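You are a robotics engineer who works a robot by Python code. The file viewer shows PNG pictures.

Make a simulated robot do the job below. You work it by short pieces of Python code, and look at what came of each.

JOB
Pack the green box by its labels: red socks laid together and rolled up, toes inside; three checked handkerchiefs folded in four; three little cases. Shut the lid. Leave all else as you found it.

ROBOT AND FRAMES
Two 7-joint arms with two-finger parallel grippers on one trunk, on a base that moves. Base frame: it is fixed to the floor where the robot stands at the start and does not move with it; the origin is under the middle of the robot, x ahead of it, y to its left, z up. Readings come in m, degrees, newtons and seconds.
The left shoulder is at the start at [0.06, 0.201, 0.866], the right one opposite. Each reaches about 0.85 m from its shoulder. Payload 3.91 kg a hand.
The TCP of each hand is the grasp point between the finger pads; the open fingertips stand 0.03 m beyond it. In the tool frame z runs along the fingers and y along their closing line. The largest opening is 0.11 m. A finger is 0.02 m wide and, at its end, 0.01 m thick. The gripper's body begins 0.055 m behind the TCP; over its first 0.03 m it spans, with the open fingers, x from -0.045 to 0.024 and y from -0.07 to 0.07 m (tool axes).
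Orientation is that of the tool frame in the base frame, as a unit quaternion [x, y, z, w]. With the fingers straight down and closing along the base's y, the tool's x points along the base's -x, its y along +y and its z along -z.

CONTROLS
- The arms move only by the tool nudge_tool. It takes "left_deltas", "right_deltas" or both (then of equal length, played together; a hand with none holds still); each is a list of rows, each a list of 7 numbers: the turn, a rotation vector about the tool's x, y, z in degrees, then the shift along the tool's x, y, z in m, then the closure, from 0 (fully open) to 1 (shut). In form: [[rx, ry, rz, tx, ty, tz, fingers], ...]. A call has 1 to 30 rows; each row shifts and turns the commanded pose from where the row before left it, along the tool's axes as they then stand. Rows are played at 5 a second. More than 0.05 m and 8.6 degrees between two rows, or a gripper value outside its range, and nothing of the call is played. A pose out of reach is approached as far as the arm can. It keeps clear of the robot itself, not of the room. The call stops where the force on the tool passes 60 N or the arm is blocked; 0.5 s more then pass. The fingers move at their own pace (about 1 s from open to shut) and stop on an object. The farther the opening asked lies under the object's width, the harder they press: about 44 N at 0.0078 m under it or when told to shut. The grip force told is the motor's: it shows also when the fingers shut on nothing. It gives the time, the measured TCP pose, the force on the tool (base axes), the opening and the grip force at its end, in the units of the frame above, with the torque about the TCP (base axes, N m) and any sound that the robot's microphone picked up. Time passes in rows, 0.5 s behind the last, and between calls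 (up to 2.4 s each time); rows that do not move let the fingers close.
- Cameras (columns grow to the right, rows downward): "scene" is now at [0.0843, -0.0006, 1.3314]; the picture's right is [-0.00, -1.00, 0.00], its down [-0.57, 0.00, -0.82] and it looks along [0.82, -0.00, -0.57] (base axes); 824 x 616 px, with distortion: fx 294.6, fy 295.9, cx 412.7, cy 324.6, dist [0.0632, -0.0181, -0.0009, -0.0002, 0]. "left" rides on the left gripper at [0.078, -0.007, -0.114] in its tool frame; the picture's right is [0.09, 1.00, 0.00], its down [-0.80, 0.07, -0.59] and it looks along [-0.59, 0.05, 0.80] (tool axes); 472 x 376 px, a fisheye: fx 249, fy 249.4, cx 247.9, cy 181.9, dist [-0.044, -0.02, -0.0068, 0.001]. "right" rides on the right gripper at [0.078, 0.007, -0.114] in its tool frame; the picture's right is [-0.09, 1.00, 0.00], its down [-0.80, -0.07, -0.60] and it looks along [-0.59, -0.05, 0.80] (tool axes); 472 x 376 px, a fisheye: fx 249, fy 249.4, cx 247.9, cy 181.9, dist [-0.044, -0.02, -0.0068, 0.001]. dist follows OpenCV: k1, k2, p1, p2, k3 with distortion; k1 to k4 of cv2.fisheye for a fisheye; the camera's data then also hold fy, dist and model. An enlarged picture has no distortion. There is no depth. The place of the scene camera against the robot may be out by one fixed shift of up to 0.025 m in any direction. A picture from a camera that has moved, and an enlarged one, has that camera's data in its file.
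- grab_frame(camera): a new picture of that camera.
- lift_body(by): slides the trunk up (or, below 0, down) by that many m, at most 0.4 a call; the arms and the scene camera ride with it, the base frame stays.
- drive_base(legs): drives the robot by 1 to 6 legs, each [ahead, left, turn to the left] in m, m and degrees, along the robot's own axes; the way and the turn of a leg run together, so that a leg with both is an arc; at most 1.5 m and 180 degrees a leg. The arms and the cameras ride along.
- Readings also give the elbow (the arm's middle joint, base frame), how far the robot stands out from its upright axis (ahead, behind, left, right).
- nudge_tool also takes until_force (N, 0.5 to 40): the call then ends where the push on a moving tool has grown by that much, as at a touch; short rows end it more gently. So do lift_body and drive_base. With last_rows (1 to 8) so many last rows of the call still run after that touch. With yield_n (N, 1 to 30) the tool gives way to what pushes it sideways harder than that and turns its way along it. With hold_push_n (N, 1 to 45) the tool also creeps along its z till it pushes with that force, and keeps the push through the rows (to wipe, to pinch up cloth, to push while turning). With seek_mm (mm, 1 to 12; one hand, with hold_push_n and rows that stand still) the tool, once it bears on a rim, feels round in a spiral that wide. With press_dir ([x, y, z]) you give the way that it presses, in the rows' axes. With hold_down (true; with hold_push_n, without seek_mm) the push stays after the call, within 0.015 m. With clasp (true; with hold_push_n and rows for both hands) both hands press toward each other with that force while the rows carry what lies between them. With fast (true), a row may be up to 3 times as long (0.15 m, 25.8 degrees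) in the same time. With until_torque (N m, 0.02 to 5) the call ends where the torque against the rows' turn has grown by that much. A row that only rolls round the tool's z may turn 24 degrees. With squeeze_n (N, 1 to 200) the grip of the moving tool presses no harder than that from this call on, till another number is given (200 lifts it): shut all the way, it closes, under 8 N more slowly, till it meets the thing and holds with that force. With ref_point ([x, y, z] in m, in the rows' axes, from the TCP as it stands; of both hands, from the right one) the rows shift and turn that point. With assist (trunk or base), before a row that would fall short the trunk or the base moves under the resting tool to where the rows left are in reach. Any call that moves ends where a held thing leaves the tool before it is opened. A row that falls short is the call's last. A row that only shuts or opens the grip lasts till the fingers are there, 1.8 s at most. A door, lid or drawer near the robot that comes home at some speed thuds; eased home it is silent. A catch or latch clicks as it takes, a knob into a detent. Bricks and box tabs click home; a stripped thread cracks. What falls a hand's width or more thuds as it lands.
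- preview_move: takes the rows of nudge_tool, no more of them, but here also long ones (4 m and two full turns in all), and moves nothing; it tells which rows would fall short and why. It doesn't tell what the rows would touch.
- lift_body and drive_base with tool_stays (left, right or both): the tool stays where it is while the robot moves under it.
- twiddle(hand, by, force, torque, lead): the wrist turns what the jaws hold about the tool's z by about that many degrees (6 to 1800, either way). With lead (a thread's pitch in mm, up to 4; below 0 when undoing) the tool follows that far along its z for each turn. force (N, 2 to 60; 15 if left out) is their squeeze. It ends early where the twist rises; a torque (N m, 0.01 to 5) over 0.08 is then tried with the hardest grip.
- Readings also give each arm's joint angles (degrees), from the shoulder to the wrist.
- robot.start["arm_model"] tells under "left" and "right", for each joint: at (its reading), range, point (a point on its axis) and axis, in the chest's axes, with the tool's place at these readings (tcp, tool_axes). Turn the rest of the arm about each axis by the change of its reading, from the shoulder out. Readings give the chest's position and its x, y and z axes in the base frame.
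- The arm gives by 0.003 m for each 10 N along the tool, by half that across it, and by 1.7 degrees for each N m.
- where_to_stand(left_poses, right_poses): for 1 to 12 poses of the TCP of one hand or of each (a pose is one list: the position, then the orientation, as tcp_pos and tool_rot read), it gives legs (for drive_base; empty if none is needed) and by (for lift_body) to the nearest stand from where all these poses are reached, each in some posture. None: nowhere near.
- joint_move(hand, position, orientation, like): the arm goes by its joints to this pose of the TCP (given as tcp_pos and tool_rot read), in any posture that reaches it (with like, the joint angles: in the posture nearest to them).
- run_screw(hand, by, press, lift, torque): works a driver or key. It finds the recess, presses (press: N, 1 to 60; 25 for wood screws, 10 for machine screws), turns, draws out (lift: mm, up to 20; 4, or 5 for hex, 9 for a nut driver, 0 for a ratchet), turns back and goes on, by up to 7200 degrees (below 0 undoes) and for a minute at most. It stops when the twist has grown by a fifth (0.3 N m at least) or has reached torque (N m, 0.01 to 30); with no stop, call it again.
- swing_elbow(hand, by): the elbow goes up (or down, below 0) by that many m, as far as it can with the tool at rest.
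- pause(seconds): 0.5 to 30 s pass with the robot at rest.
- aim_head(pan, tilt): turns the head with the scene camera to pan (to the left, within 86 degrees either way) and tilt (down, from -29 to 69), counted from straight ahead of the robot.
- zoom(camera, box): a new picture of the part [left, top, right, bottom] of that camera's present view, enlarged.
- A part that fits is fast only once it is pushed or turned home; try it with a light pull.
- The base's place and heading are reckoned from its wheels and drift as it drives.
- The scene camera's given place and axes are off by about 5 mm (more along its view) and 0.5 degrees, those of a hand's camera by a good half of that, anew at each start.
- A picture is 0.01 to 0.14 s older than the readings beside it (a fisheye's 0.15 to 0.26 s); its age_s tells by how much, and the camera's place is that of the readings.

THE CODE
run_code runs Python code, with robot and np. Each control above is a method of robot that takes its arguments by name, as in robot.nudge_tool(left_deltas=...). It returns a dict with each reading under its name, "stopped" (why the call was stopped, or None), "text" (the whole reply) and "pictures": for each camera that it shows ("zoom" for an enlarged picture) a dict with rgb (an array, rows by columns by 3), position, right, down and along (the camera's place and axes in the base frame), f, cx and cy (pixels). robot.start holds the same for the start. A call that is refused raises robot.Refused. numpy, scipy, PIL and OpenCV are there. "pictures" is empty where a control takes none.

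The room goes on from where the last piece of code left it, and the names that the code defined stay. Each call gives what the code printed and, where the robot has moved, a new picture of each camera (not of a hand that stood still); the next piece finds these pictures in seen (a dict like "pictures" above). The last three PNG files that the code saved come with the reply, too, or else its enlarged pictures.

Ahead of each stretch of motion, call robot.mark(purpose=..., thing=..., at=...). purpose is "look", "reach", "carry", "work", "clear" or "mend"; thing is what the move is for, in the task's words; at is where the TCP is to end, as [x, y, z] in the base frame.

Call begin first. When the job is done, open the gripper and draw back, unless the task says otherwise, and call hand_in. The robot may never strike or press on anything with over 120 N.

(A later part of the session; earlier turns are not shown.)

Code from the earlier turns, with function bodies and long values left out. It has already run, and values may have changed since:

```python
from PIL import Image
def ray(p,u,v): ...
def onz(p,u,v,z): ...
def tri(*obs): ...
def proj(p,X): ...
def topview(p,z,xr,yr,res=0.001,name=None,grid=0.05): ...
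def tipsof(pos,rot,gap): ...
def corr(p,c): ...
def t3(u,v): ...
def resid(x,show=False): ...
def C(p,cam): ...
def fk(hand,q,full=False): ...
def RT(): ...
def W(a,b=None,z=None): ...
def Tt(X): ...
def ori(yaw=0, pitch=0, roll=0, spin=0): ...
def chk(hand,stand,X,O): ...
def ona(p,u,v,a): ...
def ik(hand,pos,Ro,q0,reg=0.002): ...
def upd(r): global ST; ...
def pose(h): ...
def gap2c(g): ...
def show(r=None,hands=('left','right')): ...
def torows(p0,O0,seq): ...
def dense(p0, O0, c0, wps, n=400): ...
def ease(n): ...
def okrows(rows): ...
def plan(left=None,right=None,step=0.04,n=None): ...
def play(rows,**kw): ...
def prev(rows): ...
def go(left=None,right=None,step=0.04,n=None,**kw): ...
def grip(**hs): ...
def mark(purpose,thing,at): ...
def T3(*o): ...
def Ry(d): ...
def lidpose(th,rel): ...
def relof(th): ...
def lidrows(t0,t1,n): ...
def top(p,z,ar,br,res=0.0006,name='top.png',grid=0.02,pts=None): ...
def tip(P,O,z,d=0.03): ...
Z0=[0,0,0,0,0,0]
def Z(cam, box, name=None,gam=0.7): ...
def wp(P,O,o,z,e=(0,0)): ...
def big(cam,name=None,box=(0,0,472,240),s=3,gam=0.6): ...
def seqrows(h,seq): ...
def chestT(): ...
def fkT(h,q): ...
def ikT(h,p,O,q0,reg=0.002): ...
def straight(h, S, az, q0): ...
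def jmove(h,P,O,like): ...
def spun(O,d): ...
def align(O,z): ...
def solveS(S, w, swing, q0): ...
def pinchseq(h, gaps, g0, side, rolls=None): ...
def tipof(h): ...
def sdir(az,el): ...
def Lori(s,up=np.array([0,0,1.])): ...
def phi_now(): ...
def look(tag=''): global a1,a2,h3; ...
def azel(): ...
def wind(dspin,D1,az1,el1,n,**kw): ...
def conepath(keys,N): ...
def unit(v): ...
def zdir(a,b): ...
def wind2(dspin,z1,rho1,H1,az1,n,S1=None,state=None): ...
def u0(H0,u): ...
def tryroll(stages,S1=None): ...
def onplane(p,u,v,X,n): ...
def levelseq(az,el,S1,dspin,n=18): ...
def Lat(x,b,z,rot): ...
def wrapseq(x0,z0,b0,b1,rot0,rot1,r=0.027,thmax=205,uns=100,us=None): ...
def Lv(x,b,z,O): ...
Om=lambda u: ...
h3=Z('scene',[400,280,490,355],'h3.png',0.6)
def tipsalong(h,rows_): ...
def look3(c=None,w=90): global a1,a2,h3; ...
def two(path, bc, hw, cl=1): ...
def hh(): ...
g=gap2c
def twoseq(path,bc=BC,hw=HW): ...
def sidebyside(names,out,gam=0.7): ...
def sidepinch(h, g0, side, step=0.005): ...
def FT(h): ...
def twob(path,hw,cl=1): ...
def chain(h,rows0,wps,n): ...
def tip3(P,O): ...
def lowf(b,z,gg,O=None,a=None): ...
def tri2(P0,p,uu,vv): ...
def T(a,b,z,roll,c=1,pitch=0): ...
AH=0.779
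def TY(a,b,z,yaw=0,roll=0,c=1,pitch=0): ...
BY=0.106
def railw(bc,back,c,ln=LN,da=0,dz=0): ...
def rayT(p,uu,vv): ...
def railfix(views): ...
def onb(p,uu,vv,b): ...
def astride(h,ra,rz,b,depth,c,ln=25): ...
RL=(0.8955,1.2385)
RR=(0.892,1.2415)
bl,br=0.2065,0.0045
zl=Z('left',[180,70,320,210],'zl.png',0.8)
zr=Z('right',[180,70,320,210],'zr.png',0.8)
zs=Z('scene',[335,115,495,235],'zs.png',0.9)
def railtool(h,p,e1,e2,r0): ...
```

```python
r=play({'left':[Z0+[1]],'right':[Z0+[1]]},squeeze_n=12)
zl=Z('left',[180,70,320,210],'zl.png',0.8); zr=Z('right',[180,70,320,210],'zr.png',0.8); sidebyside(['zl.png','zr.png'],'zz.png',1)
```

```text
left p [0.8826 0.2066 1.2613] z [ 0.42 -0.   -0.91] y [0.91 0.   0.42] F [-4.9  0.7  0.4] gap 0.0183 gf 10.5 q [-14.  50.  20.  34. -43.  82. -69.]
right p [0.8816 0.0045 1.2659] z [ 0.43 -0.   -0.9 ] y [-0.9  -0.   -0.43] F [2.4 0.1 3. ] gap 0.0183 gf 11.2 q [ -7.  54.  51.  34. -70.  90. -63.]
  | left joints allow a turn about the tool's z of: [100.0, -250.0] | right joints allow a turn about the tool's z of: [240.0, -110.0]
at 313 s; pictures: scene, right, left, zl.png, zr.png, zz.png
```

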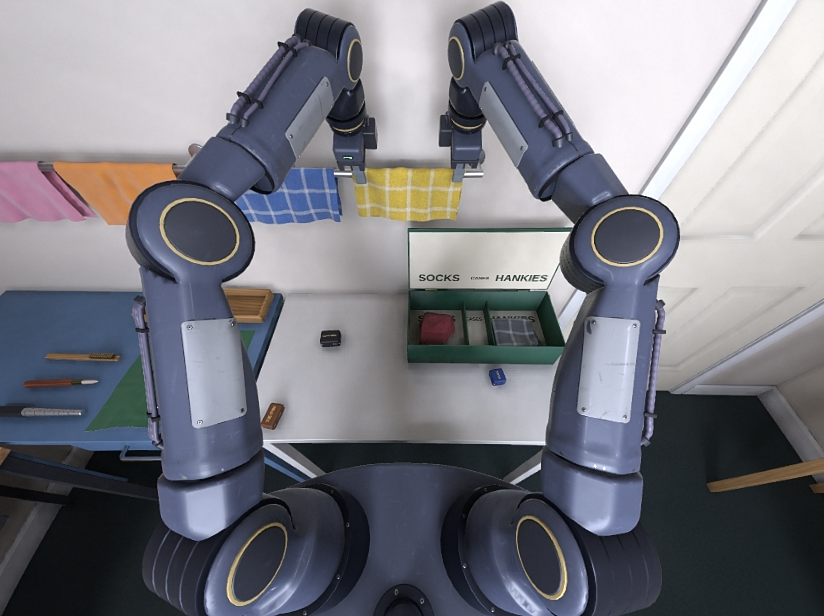

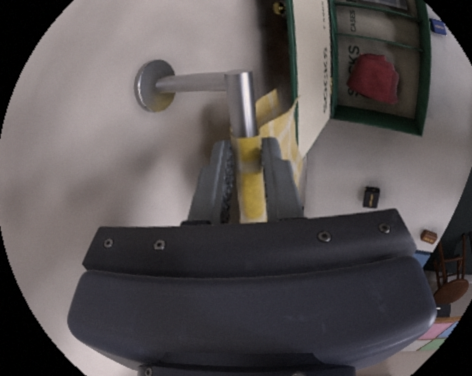

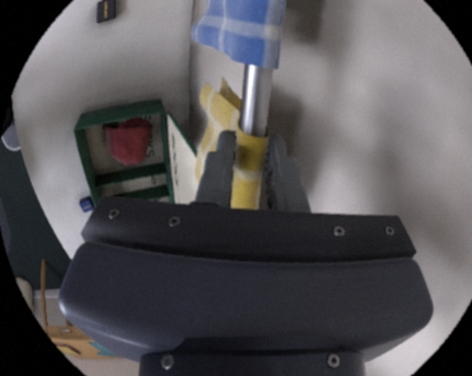

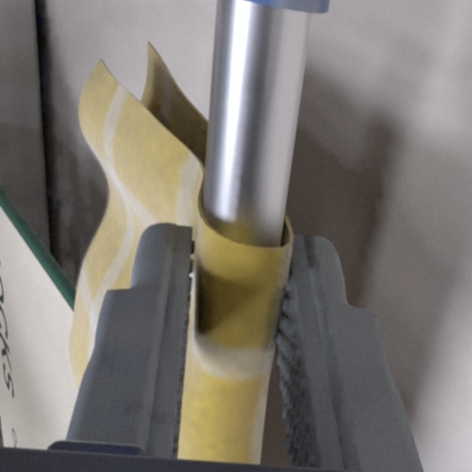

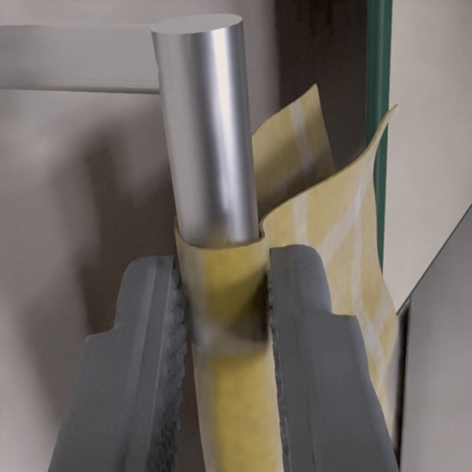

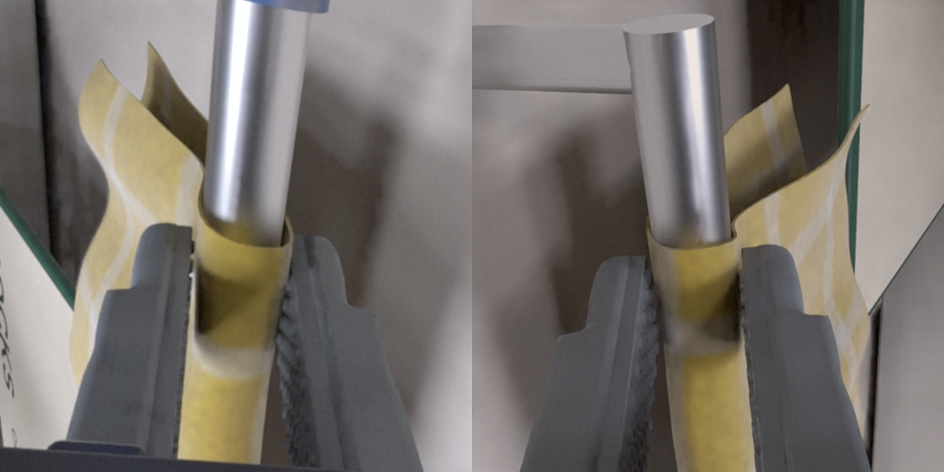

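```python
mark('carry','yellow checked handkerchief',[0.873,BY,1.282])
st=[0.0015,0.002,0.002,0.002,0.002,0.002,0.002,0.002,0.002,0.003,0]
rows={'left':[[0,0,0,0,-0.0015 if i==0 else 0,-d,1] for i,d in enumerate(st)],'right':[[0,0,0,0,-0.001 if i==0 else 0,-d,1] for i,d in enumerate(st)]}
r=play(rows,squeeze_n=14)
zl=Z('left',[180,70,320,210],'zl.png',0.8); zr=Z('right',[180,70,320,210],'zr.png',0.8); sidebyside(['zl.png','zr.png'],'zz.png',1)
zs=Z('scene',[335,115,495,235],'zs.png',0.9); Image.open('zz.png').save('zz.png')
```

```text
left p [0.874  0.2067 1.2796] z [ 0.42  0.   -0.91] y [0.91 0.   0.42] F [0.1 0.8 0.1] gap 0.0094 gf 18.8 q [-16.  49.  20.  33. -43.  84. -69.]
right p [0.8734 0.0037 1.2841] z [ 0.42 -0.01 -0.91] y [-0.91 -0.   -0.42] F [-0.  -0.1  0.4] gap 0.0023 gf 14.6 q [ -9.  53.  51.  32. -70.  92. -64.]
  | left joints allow a turn about the tool's z of: [100.0, -250.0] | right joints allow a turn about the tool's z of: [240.0, -100.0]
at 317 s; pictures: scene, right, left, zr.png, zs.png, zz.png
```

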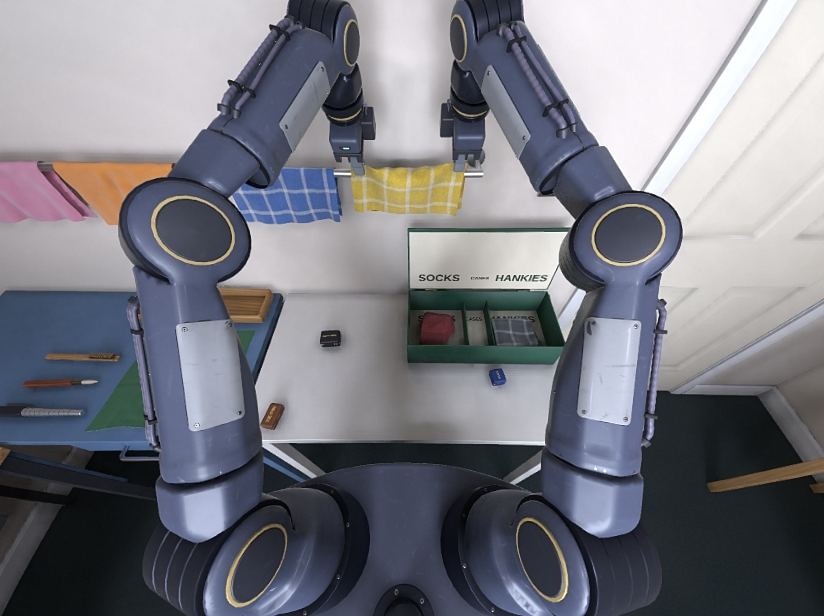

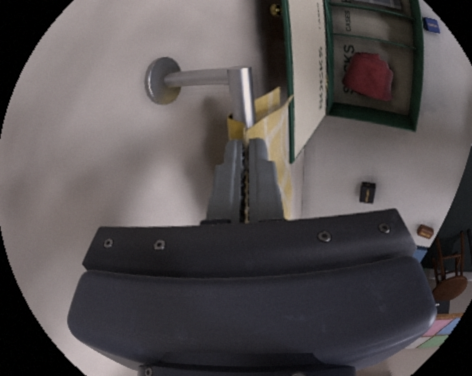

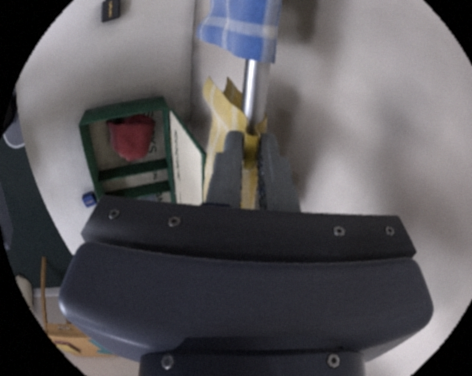

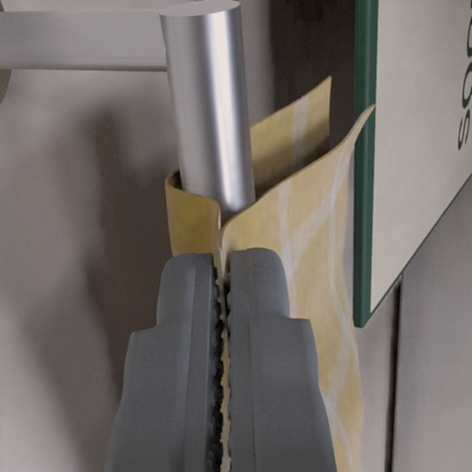

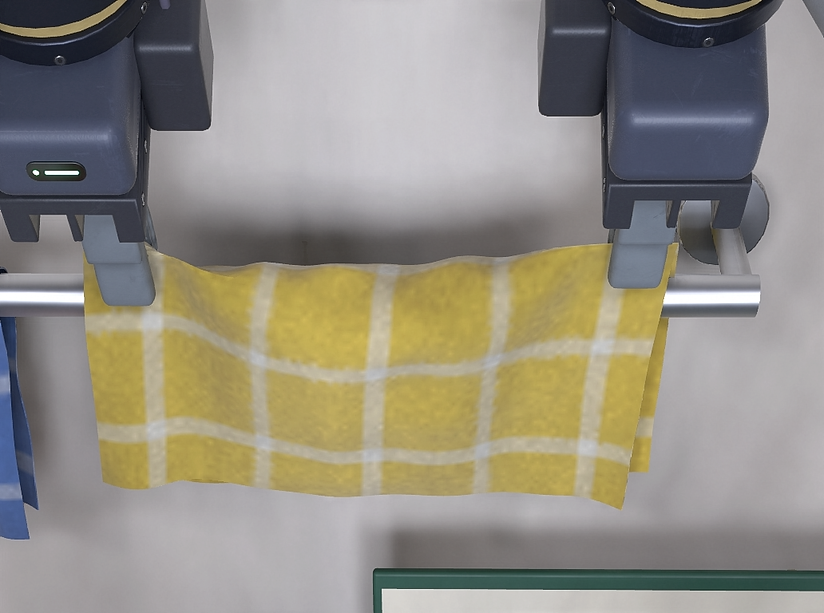

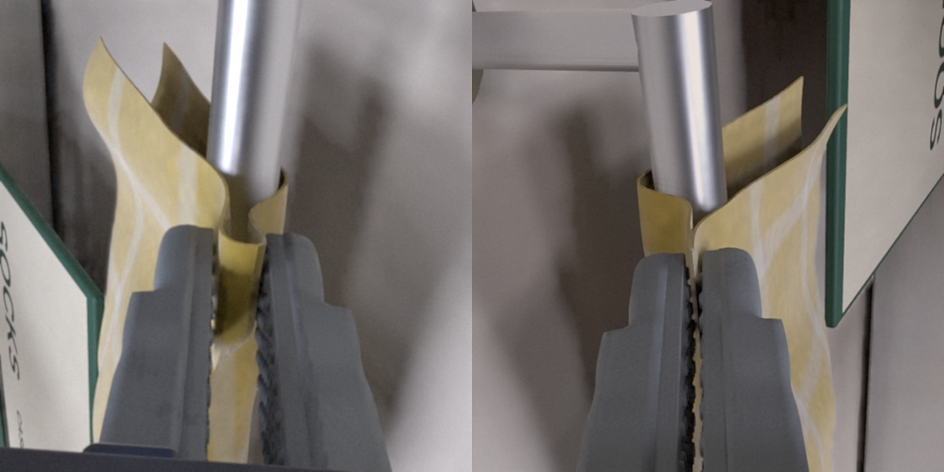

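```python
r=play({'left':[Z0+[1]],'right':[Z0+[1]]},squeeze_n=25)
zl=Z('left',[180,70,320,210],'zl.png',0.8)
```

```text
left p [0.8742 0.2067 1.2802] z [ 0.42 -0.   -0.91] y [0.91 0.01 0.42] F [-0.   0.7  0. ] gap 0.009 gf 24.0 q [-16.  49.  20.  33. -43.  85. -69.]
right p [0.8724 0.0041 1.2835] z [ 0.43 -0.   -0.9 ] y [-0.9  -0.   -0.43] F [-0.  -0.1  0.3] gap 0.002 gf 25.4 q [ -8.  52.  51.  34. -70.  92. -64.]
  | left joints allow a turn about the tool's z of: [100.0, -250.0] | right joints allow a turn about the tool's z of: [240.0, -100.0]
at 318 s; pictures: scene, zl.png
```

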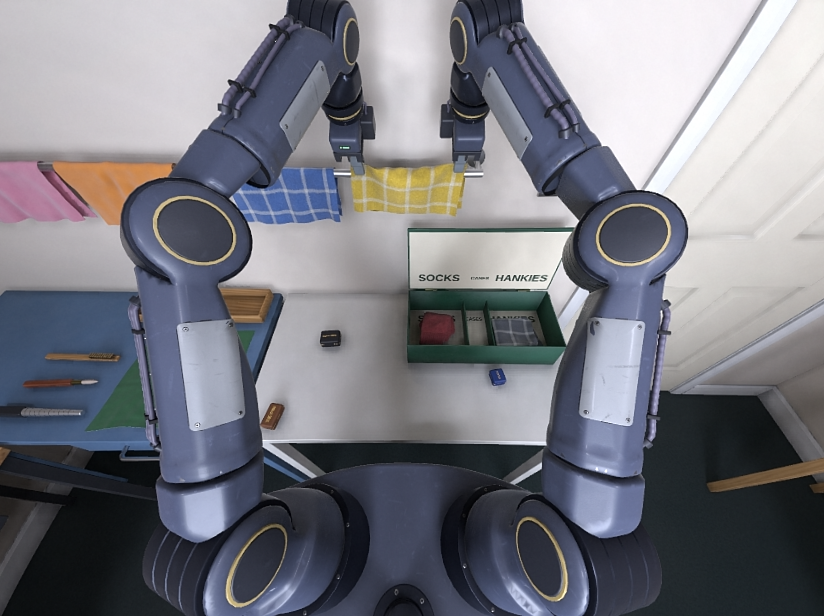

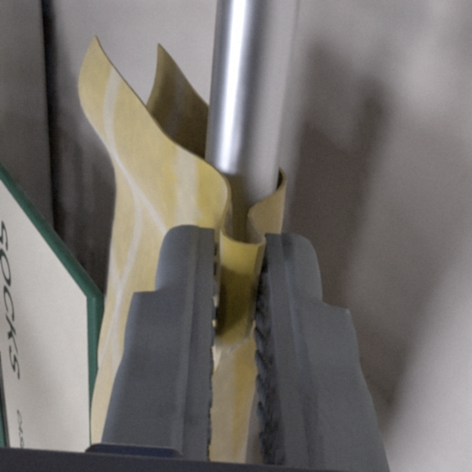

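```python
HW2=0.1032; BE=-0.2845
w=twob([(0.862,BY,1.28,25),(0.815,BY,1.292,25),(0.76,BY-0.005,1.275,23),(0.68,0.04,1.19,15),(0.56,-0.16,1.04,4),(0.485,BE+0.01,0.965,0),(0.468,BE,0.935,0)],HW2)
rows=plan(**w,step=0.024); n=len(rows['left']); print(n)
pv=robot.preview_move(left_deltas=rows['left'][:30],right_deltas=rows['right'][:30])['text']; print(pv)
rows=plan(**w,n=30)
pv=robot.preview_move(left_deltas=rows['left'],right_deltas=rows['right'])['text']; print(pv)
if pv.startswith('every'):
    mark('carry','yellow checked handkerchief',[0.468,BE,0.965])
    r=play(rows)
    look3([0.47,BE,0.88],80); hh()
```

```text
32
every row is in reach
every row is in reach
left p [ 0.4691 -0.1787  0.9611] z [ 0.01 -0.   -1.  ] y [ 1.   -0.    0.01] F [0.1 0.9 0.3] gap 0.009 gf 24.1 q [-52.  73.  24.  74. -38.  61.  -1.]
right p [ 0.4671 -0.3858  0.9644] z [-0.  0. -1.] y [-1. -0.  0.] F [ 0.2 -0.3  0. ] gap 0.002 gf 25.9 q [  92.   19.   46.  115.  -41.   43. -110.]
  | left joints allow a turn about the tool's z of: [180.0, -220.0] | right joints allow a turn about the tool's z of: [360.0, -80.0]
at 325 s; pictures: scene, right, left, h2.png, hh.png, h3.png
```

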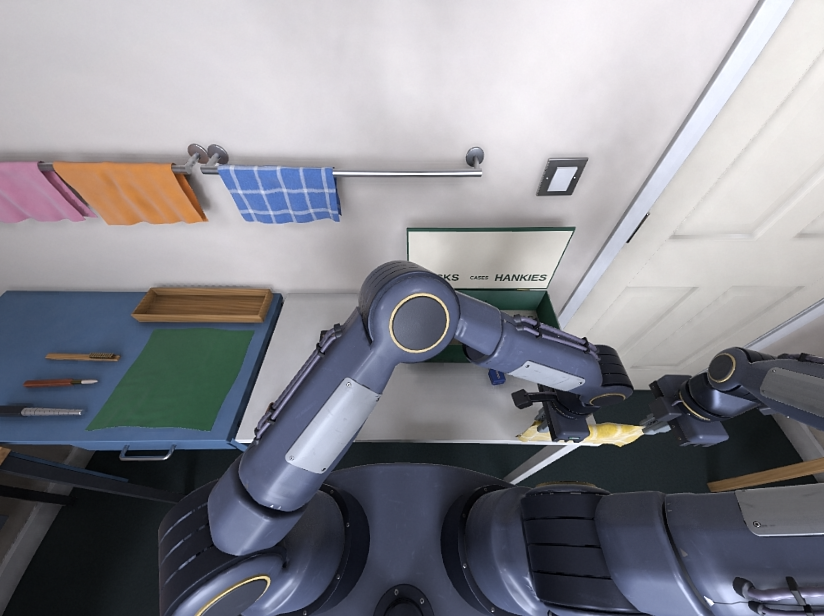

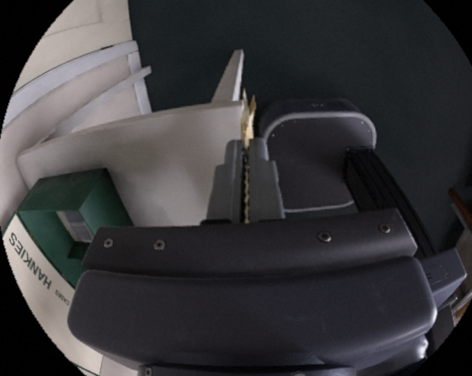

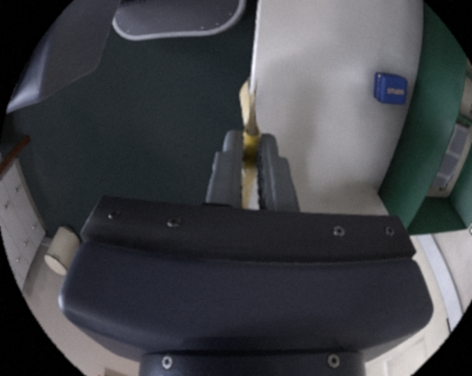

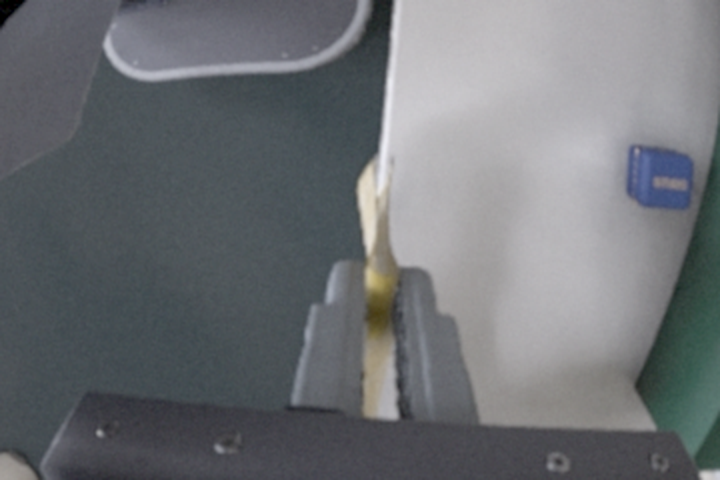

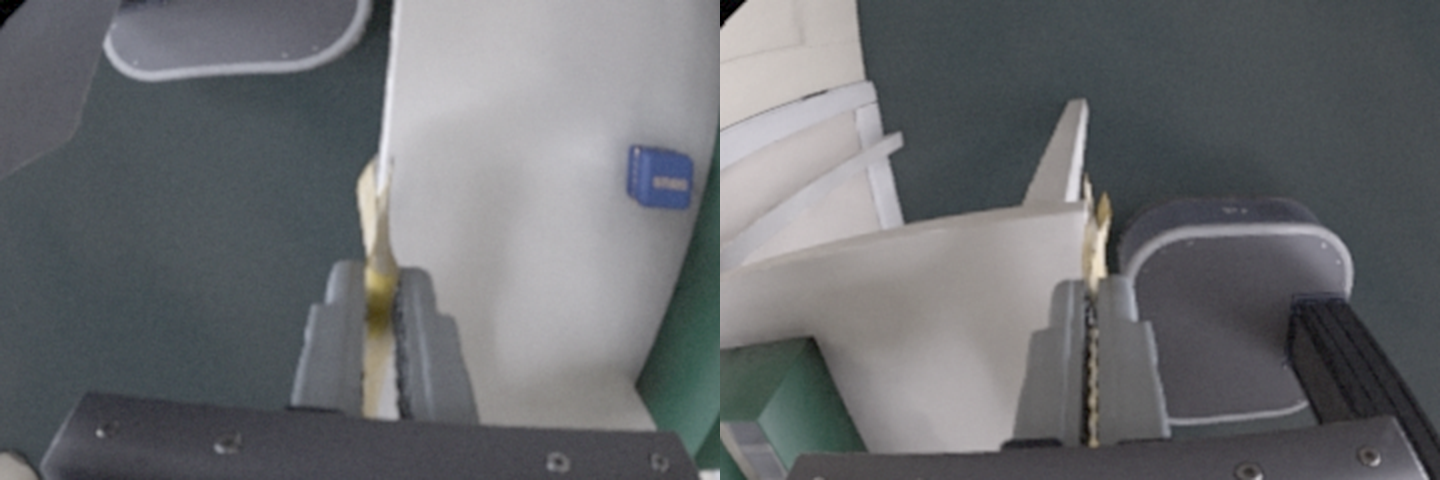

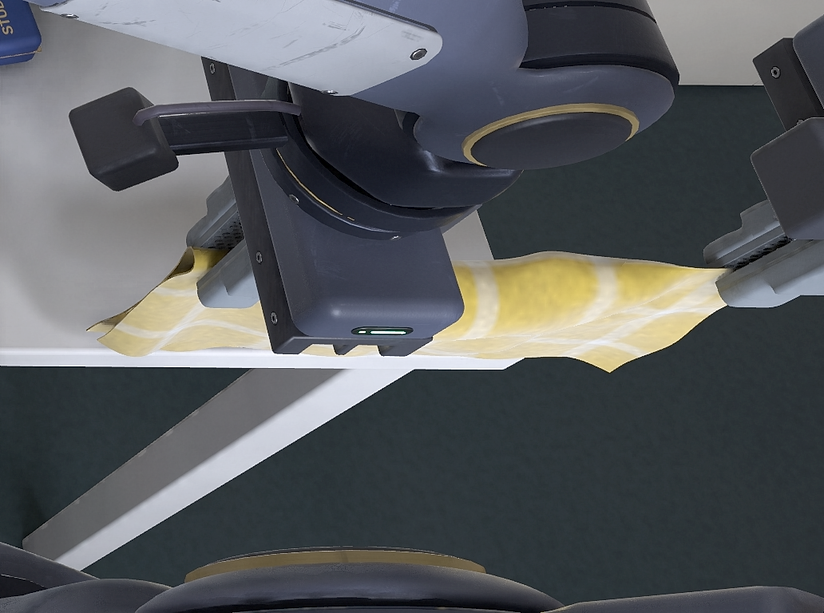

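```python
BE=-0.2855
w=twob([(0.457,BE,0.915,0),(0.458,BE,0.888,0),(0.49,BE,0.872,0),(0.53,BE,0.853,0),(0.57,BE,0.828,0),(0.592,BE,0.809,0)],HW2)
rows=plan(**w,step=0.016); print(len(rows['left']))
pv=robot.preview_move(left_deltas=rows['left'],right_deltas=rows['right'])['text']; print(pv)
if pv.startswith('every'):
    mark('carry','yellow checked handkerchief',[0.592,BE,0.839])
    r=play(rows)
    look3([0.54,BE,0.81],80); hh()
    top(h3,0.802,(0.45,0.64),(-0.44,-0.13),0.0003,'ts.png',0.01)
```

```text
14
every row is in reach
left p [ 0.592  -0.1821  0.8395] z [ 0.  0. -1.] y [ 1. -0.  0.] F [0.2 0.5 0.3] gap 0.009 gf 23.8 q [-43.  93.  21.  50. -41.  61. -17.]
right p [ 0.592  -0.3892  0.8396] z [ 0.01 -0.   -1.  ] y [-1.    0.   -0.01] F [ 0.3 -0.6  0.3] gap 0.002 gf 26.3 q [ 66.  48.  34.  95. -62.  44. -88.]
  | left joints allow a turn about the tool's z of: [160.0, -210.0] | right joints allow a turn about the tool's z of: [350.0, -90.0]
at 329 s; pictures: scene, right, left, hh.png, h3.png, ts.png
```

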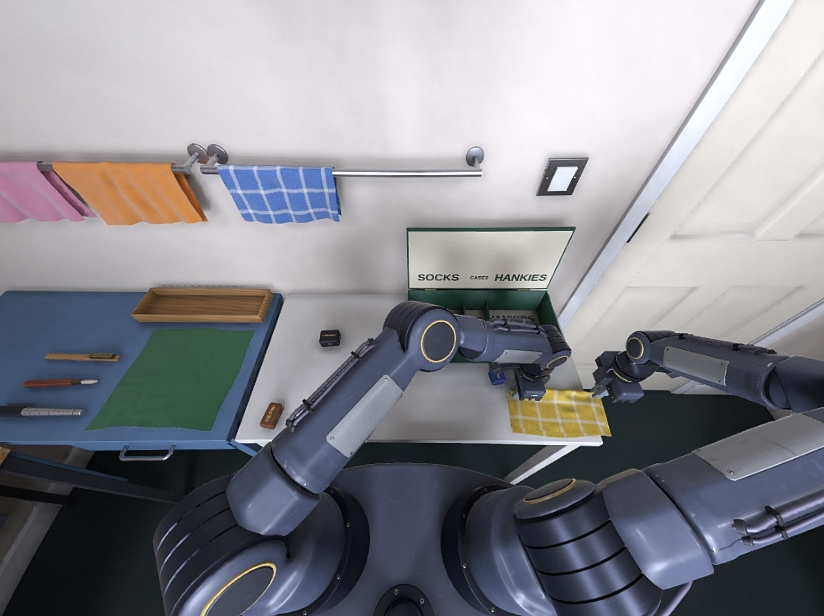

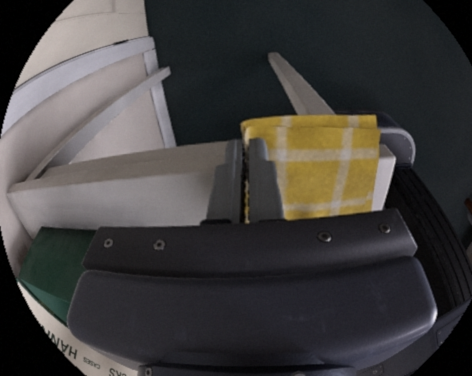

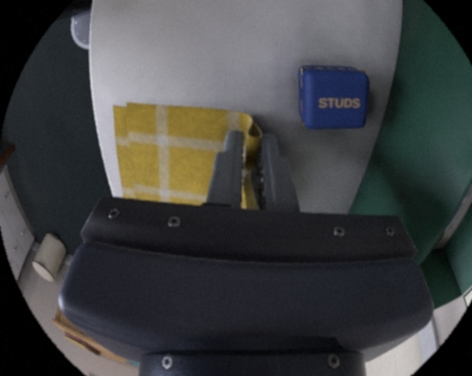

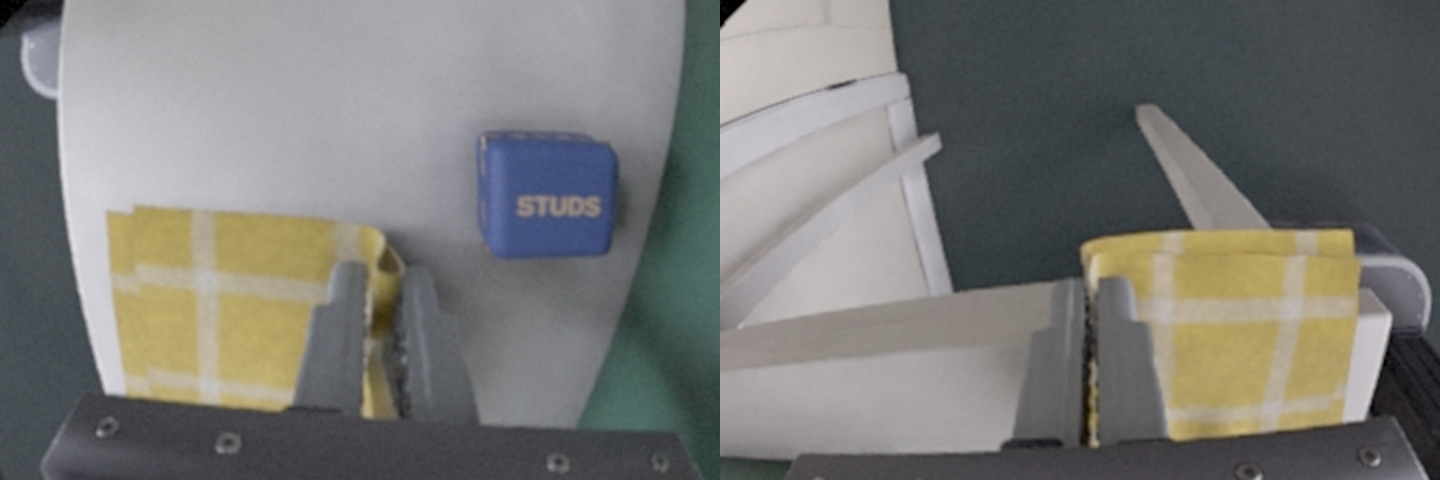

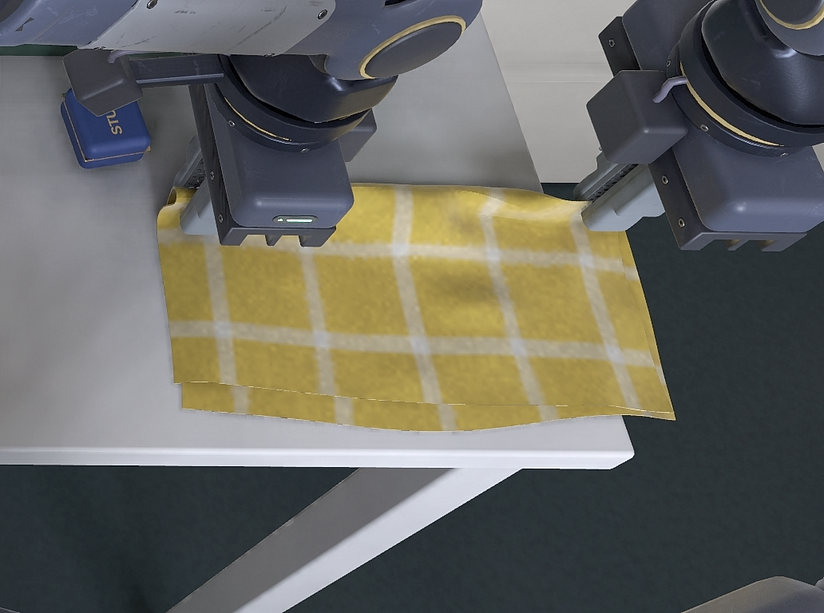

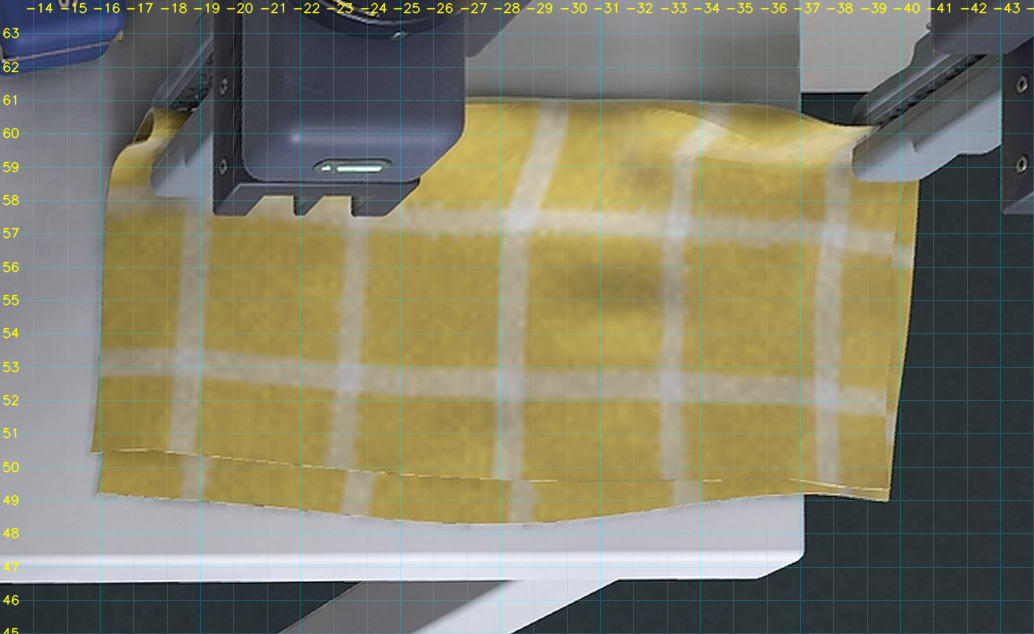

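```python
AS=0.548
def release_and_swing(a0,z0):
    mark('clear','checked handkerchief',[a0,BE,0.87])
    w=twob([(a0,BE,z0,0,g(0.02)),(a0+0.002,BE,z0,0,g(0.029)),(a0+0.003,BE,z0+0.004,0,g(0.03)),(a0+0.003,BE,z0+0.017,0,g(0.03))],HW2)
    rows={h:seqrows(h,w[h]) for h in w}
    Lw=[([0.594,-0.175,0.90],ori(-90),g(0.03)),([0.59,-0.05,0.99],ori(-90,0,5),g(0.035)),LSTBY]
    Rw=[(tip3([0.592,-0.398,0.85],ori(80,0,3)),ori(80,0,3),g(0.035)),(tip3([0.572,-0.43,0.85],ori(38,0,30)),ori(38,0,30),g(0.045)),(tip3([AS+0.003,-0.425,0.822],ori(4,0,57)),ori(4,0,57),g(0.056)),lowf(-0.412,0.768,0.065,ori(0,0,64)),lowf(-0.395,0.760,0.066),lowf(-0.379,0.759,0.066)]
    n=22
    while True:
        out={'left':chain('left',rows['left'],Lw,n),'right':chain('right',rows['right'],Rw,n)}
        if okrows(out['left']) and okrows(out['right']): return out
        n+=1
LSTBY=([0.64,0.30,1.14],ori(-90,0,20),g(0.04))
rows=release_and_swing(0.592,0.8095); print(len(rows['left']))
pv=robot.preview_move(left_deltas=rows['left'],right_deltas=rows['right'])['text']; print(pv)
if pv.startswith('every'):
    mark('reach','yellow checked handkerchief',list(lowf(-0.379,0.759,0.066)[0]))
    r=play(rows)
    zr=Z('right',[140,40,340,220],'zr.png',0.7)
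    u=proj(C(robot.grab_frame(camera='scene')['pictures']['scene'],'scene'),W([0.545,-0.30,0.80]))[0]
    z3=Z('scene',[int(u[0]-66),int(u[1]-49),int(u[0]+66),int(u[1]+49)],'z3.png',0.8)
```

```text
26
every row is in reach
left p [0.6398 0.2998 1.141 ] z [ 0.34  0.   -0.94] y [ 0.94 -0.    0.34] F [-0.2  0.6  0.4] gap 0.0398 gf 0.2 q [  2.   7.  17. 112. -33.  50. -61.]
right p [ 0.5477 -0.3924  0.8024] z [-0.    0.9  -0.43] y [0.   0.43 0.9 ] F [0.1 0.1 0.8] gap 0.0651 gf 0.1 q [ 74.  79.  33.  44.  -8. 100. -53.]
  | left joints allow a turn about the tool's z of: [110.0, -230.0] | right joints allow a turn about the tool's z of: [240.0, -130.0]
at 334 s; pictures: scene, right, left, zr.png, z3.png
```

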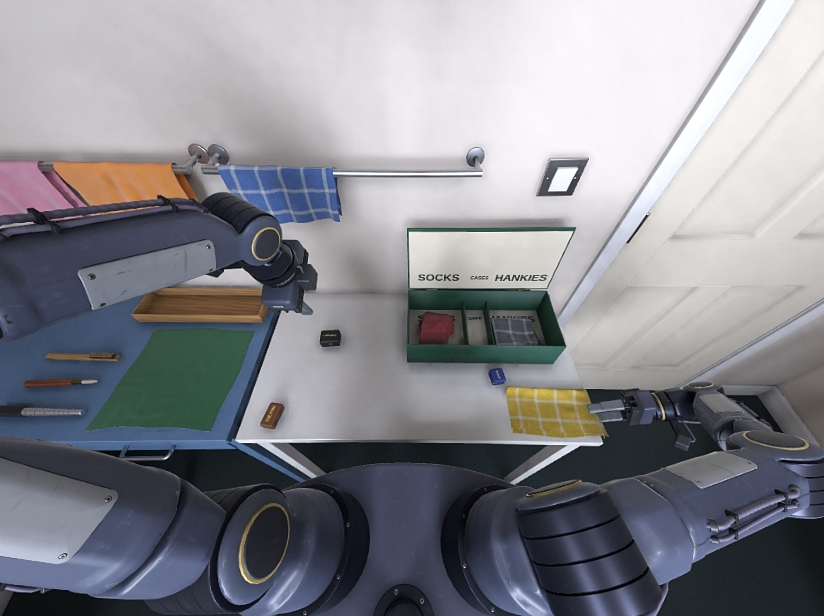

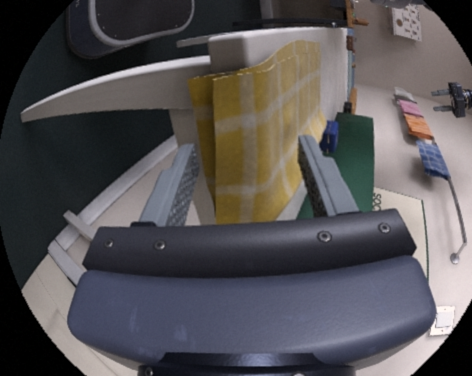

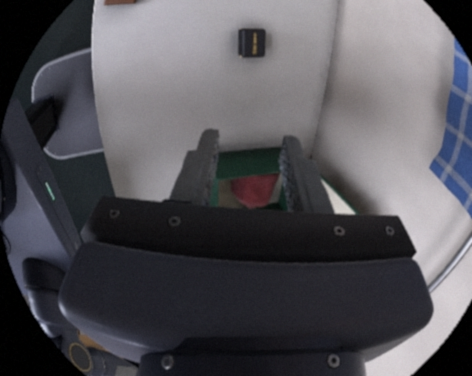

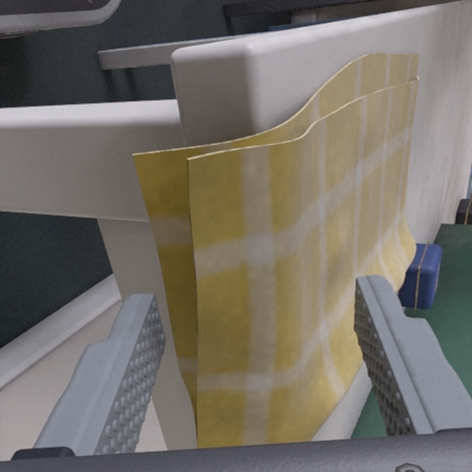

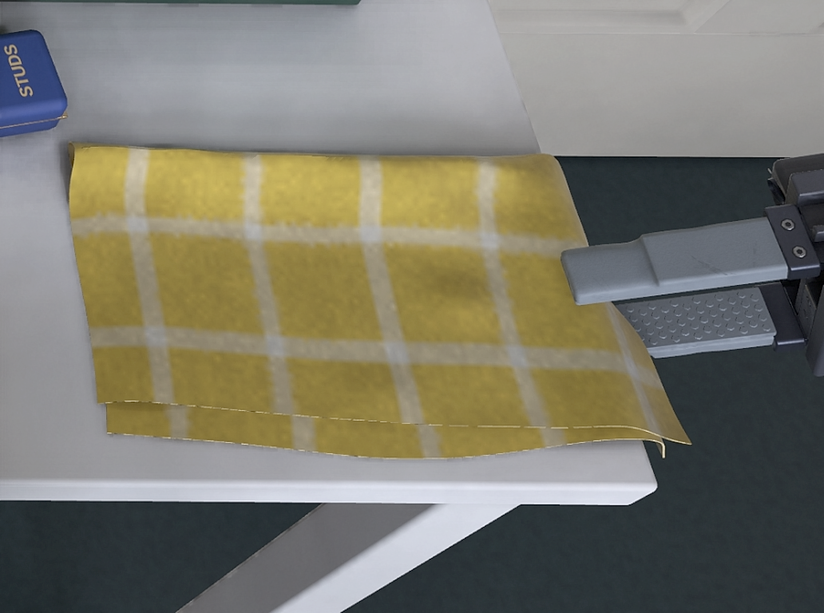

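```python
cB=T3((zr,133,153),(z3,664,456)); cT=T3((zr,188,158),(z3,690,443)); print(cB,cT)
aB=cB[0][0]
for da in (-0.002,0,0.002): print(da,np.round(ona(zr,154,233,aB+0.027+da),4),np.round(ona(zr,186,385,aB+0.075+da),4))
print('top edge',np.round(ona(zr,196,262,cT[0][0]+0.027),4),np.round(ona(zr,198,381,cT[0][0]+0.075),4))
print('finger',np.round(ona(zr,155,294,AS-0.01),4))
```

```text
(array([ 0.4925, -0.3934,  0.776 ]), [0.0002, 0.0002]) (array([ 0.4929, -0.3955,  0.7928]), [0.0002, 0.0002])
-0.002 [ 0.5175 -0.3807  0.766 ] [ 0.5655 -0.3913  0.7737]
0 [ 0.5195 -0.3761  0.7622] [ 0.5675 -0.3892  0.772 ]
0.002 [ 0.5215 -0.3715  0.7583] [ 0.5695 -0.3872  0.7702]
top edge [ 0.5199 -0.3913  0.7868] [ 0.5679 -0.3854  0.7744]
finger [ 0.538  -0.3815  0.7614]
at 334 s; pictures: none, as the robot has not moved
```

```python
mark('reach','yellow checked handkerchief',list(lowf(-0.380,0.797,0.004)[0]))
SCOOP=lambda:[lowf(-0.374,0.761,0.064),lowf(-0.375,0.767,0.058),lowf(-0.379,0.773,0.051),lowf(-0.384,0.779,0.044),lowf(-0.388,0.785,0.036),lowf(-0.388,0.790,0.029),lowf(-0.385,0.794,0.022),lowf(-0.381,0.796,0.018),lowf(-0.380,0.7965,0.018)]
r=play({'right':seqrows('right',SCOOP())})
zr=Z('right',[160,50,330,210],'zr.png',0.7)
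```

```text
right p [ 0.5483 -0.4035  0.817 ] z [ 0.    0.91 -0.42] y [-0.    0.42  0.91] F [ 0.3 -0.1  1.1] gap 0.0203 gf 0.0 q [ 74.  78.  35.  41.  -9. 103. -52.]
  | right joints allow a turn about the tool's z of: [240.0, -130.0]
at 337 s; pictures: scene, right, zr.png
```

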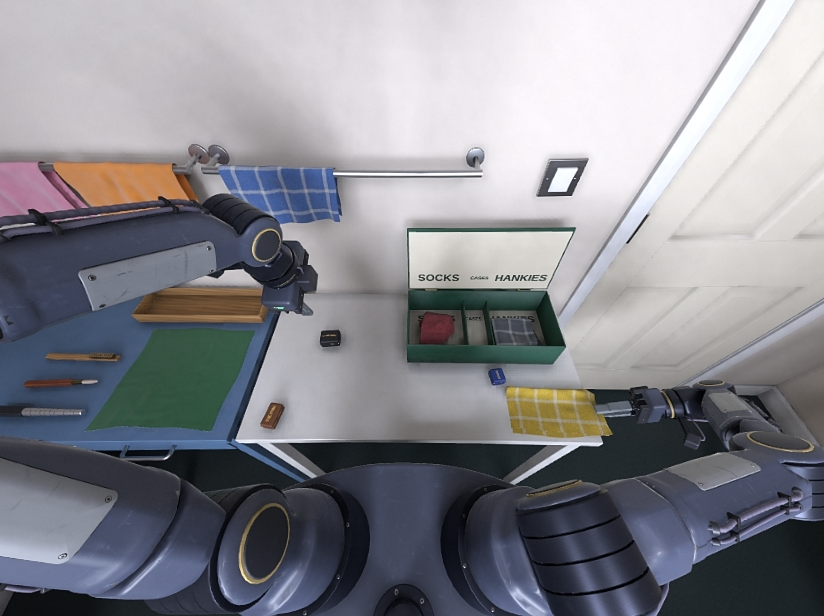

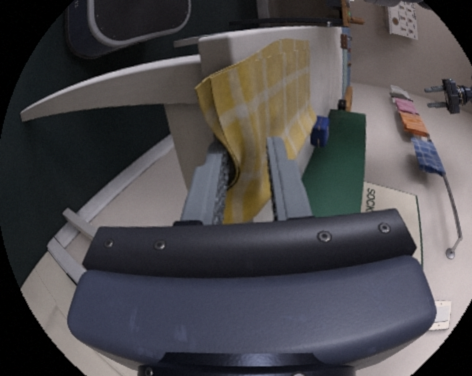

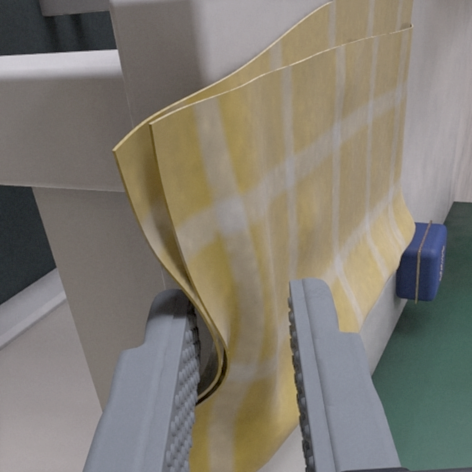

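```python
r=play({'right':[Z0+[1]]},squeeze_n=25)
mark('carry','yellow checked handkerchief',[AH,-0.172,1.125])
def peel(a):
    return [T(a,-0.372,0.83,58),T(a,-0.345,0.90,38),T(a,-0.285,0.98,15),T(a+0.004,-0.225,1.035,3),T(a+0.02,-0.20,1.09,0),T(0.615,-0.19,1.138,0),T(0.70,-0.18,1.148,0),T(0.767,-0.174,1.135,0),T(AH,-0.172,1.095,0)]
r=go(right=peel(AS),step=0.027)
zr=Z('right',[150,20,330,170],'zr.png',0.8)
u=proj(C(robot.grab_frame(camera='scene')['pictures']['scene'],'scene'),W([AH,-0.19,0.94]))[0]
z3=Z('scene',[int(u[0]-75),int(u[1]-56),int(u[0]+75),int(u[1]+56)],'z3.png',0.8)
```

```text
right p [ 0.5477 -0.4042  0.8171] z [ 0.    0.91 -0.42] y [0.   0.42 0.91] F [ 0.5 -2.3  1. ] gap 0.0039 gf 27.6 q [ 74.  78.  35.  42.  -9. 103. -52.]
  | right joints allow a turn about the tool's z of: [240.0, -130.0]
right p [ 0.7791 -0.1704  1.1249] z [-0.  0. -1.] y [-0.  1.  0.] F [ 0.4 -0.1  0. ] gap 0.0023 gf 26.7 q [ 22.  43.  43.  64. -47.  89.  18.]
  | right joints allow a turn about the tool's z of: [170.0, -200.0]
at 345 s; pictures: scene, right, zr.png, z3.png
```

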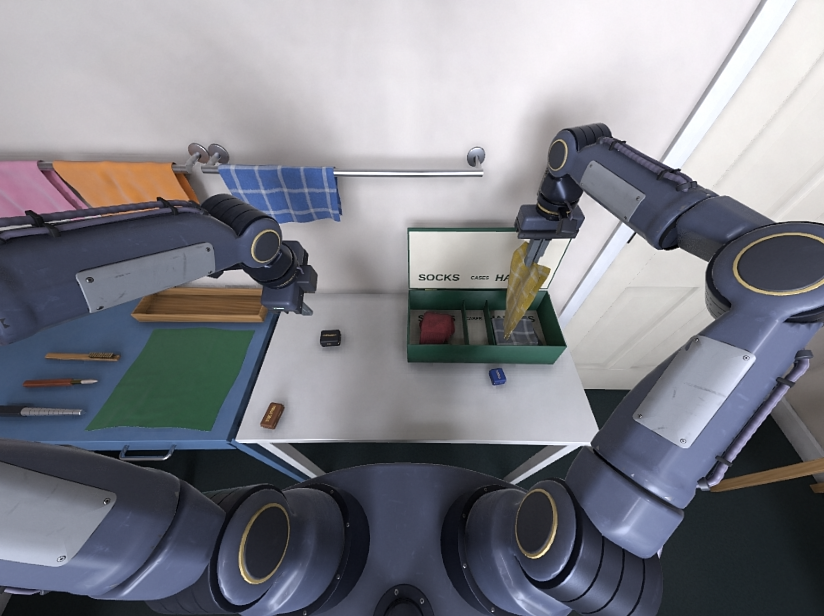

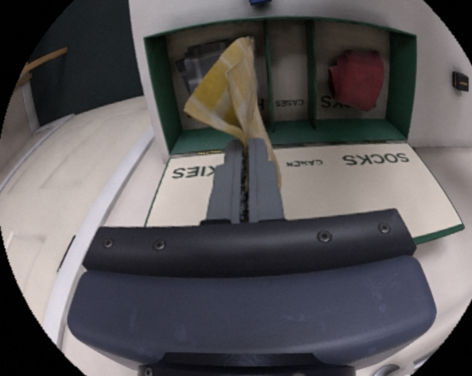

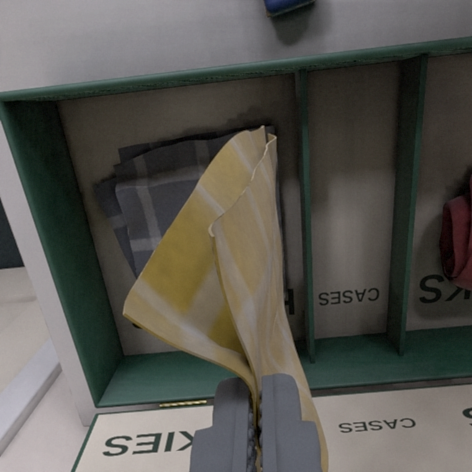

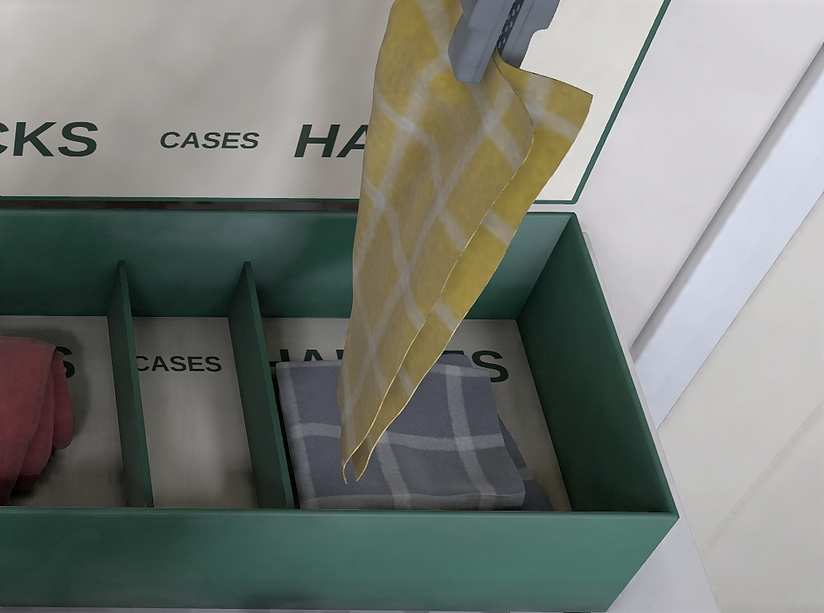

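```python
c1=T3((zr,276,137),(z3,346,484)); c2=T3((zr,264,126),(z3,359,482)); print(c1,c2)
for zz in (0.865,0.875,0.885): print(np.round(Tt(onz(z3,338,398,zz)),4))
print('top corners',T3((zr,123,313),(z3,593,95)),T3((zr,210,230),(z3,534,135)))
```

```text
(array([ 0.7198, -0.1576,  0.8736]), [0.0033, 0.0033]) (array([ 0.7144, -0.1627,  0.8821]), [0.0013, 0.0013])
[ 0.7779 -0.1682  0.865 ]
[ 0.7706 -0.1645  0.875 ]
[ 0.7633 -0.1609  0.885 ]
top corners (array([ 0.7387, -0.1979,  1.1205]), [0.0002, 0.0002]) (array([ 0.7248, -0.1755,  1.112 ]), [0.0006, 0.0006])
at 345 s; pictures: none, as the robot has not moved
```

```python
u=proj(C(robot.grab_frame(camera='scene')['pictures']['scene'],'scene'),W([AH,-0.17,0.89]))[0]
z4=Z('scene',[int(u[0]-32),int(u[1]-24),int(u[0]+32),int(u[1]+24)],'z4.png',0.7)
for P in ([0.835,-0.16,0.875],[0.835,-0.175,0.875],[0.835,-0.19,0.875]): print(P,np.round(proj(z4,W(P))),np.round(proj(zr,W(P))))
```

```text
[0.835, -0.16, 0.875] [[315. 157.]] [[280. 321.]]
[0.835, -0.175, 0.875] [[379. 158.]] [[259. 322.]]
[0.835, -0.19, 0.875] [[444. 158.]] [[239. 324.]]
at 345 s; pictures: z4.png
```

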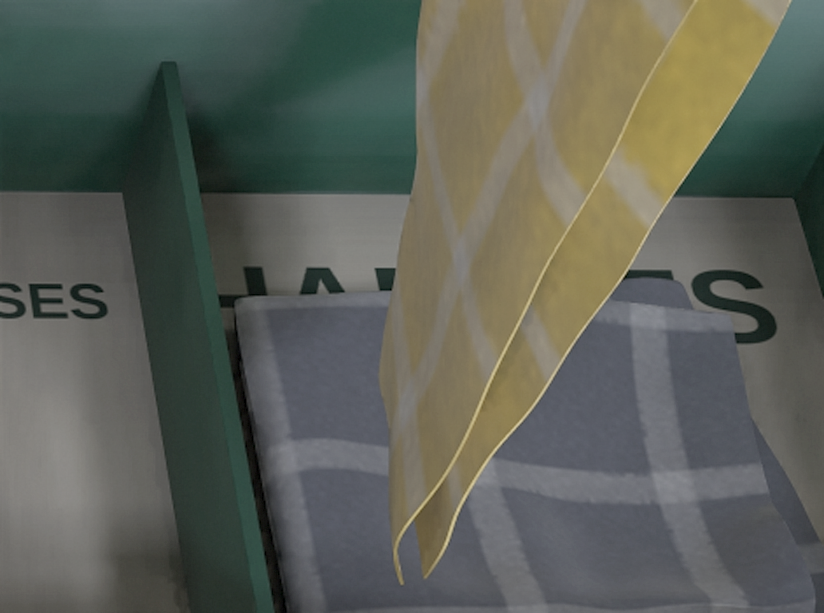

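```python
AH=0.781
mark('work','yellow checked handkerchief',[AH,-0.284,0.94])
r=go(right=[TY(AH,-0.163,1.062,7),TY(AH,-0.163,1.04,9),TY(AH,-0.181,1.024,9),TY(AH,-0.211,0.994,7),TY(AH,-0.25,0.951,3),TY(AH,-0.284,0.911,0)],step=0.014)
zr=Z('right',[150,20,400,220],'zr.png',0.7)
u=proj(C(robot.grab_frame(camera='scene')['pictures']['scene'],'scene'),W([AH,-0.21,0.87]))[0]
z3=Z('scene',[int(u[0]-60),int(u[1]-50),int(u[0]+60),int(u[1]+40)],'z3.png',0.7)
top(zr,0.816,(0.68,0.89),(-0.32,-0.12),0.0003,'tr.png',0.01)
```

```text
right p [ 0.7815 -0.2851  0.9412] z [ 0. -0. -1.] y [-0.  1. -0.] F [ 0.4 -0.3 -0.1] gap 0.0023 gf 26.6 q [ 37.  55.  37.  66. -54.  69.   8.]
  | right joints allow a turn about the tool's z of: [220.0, -180.0]
at 349 s; pictures: scene, right, zr.png, z3.png, tr.png
```

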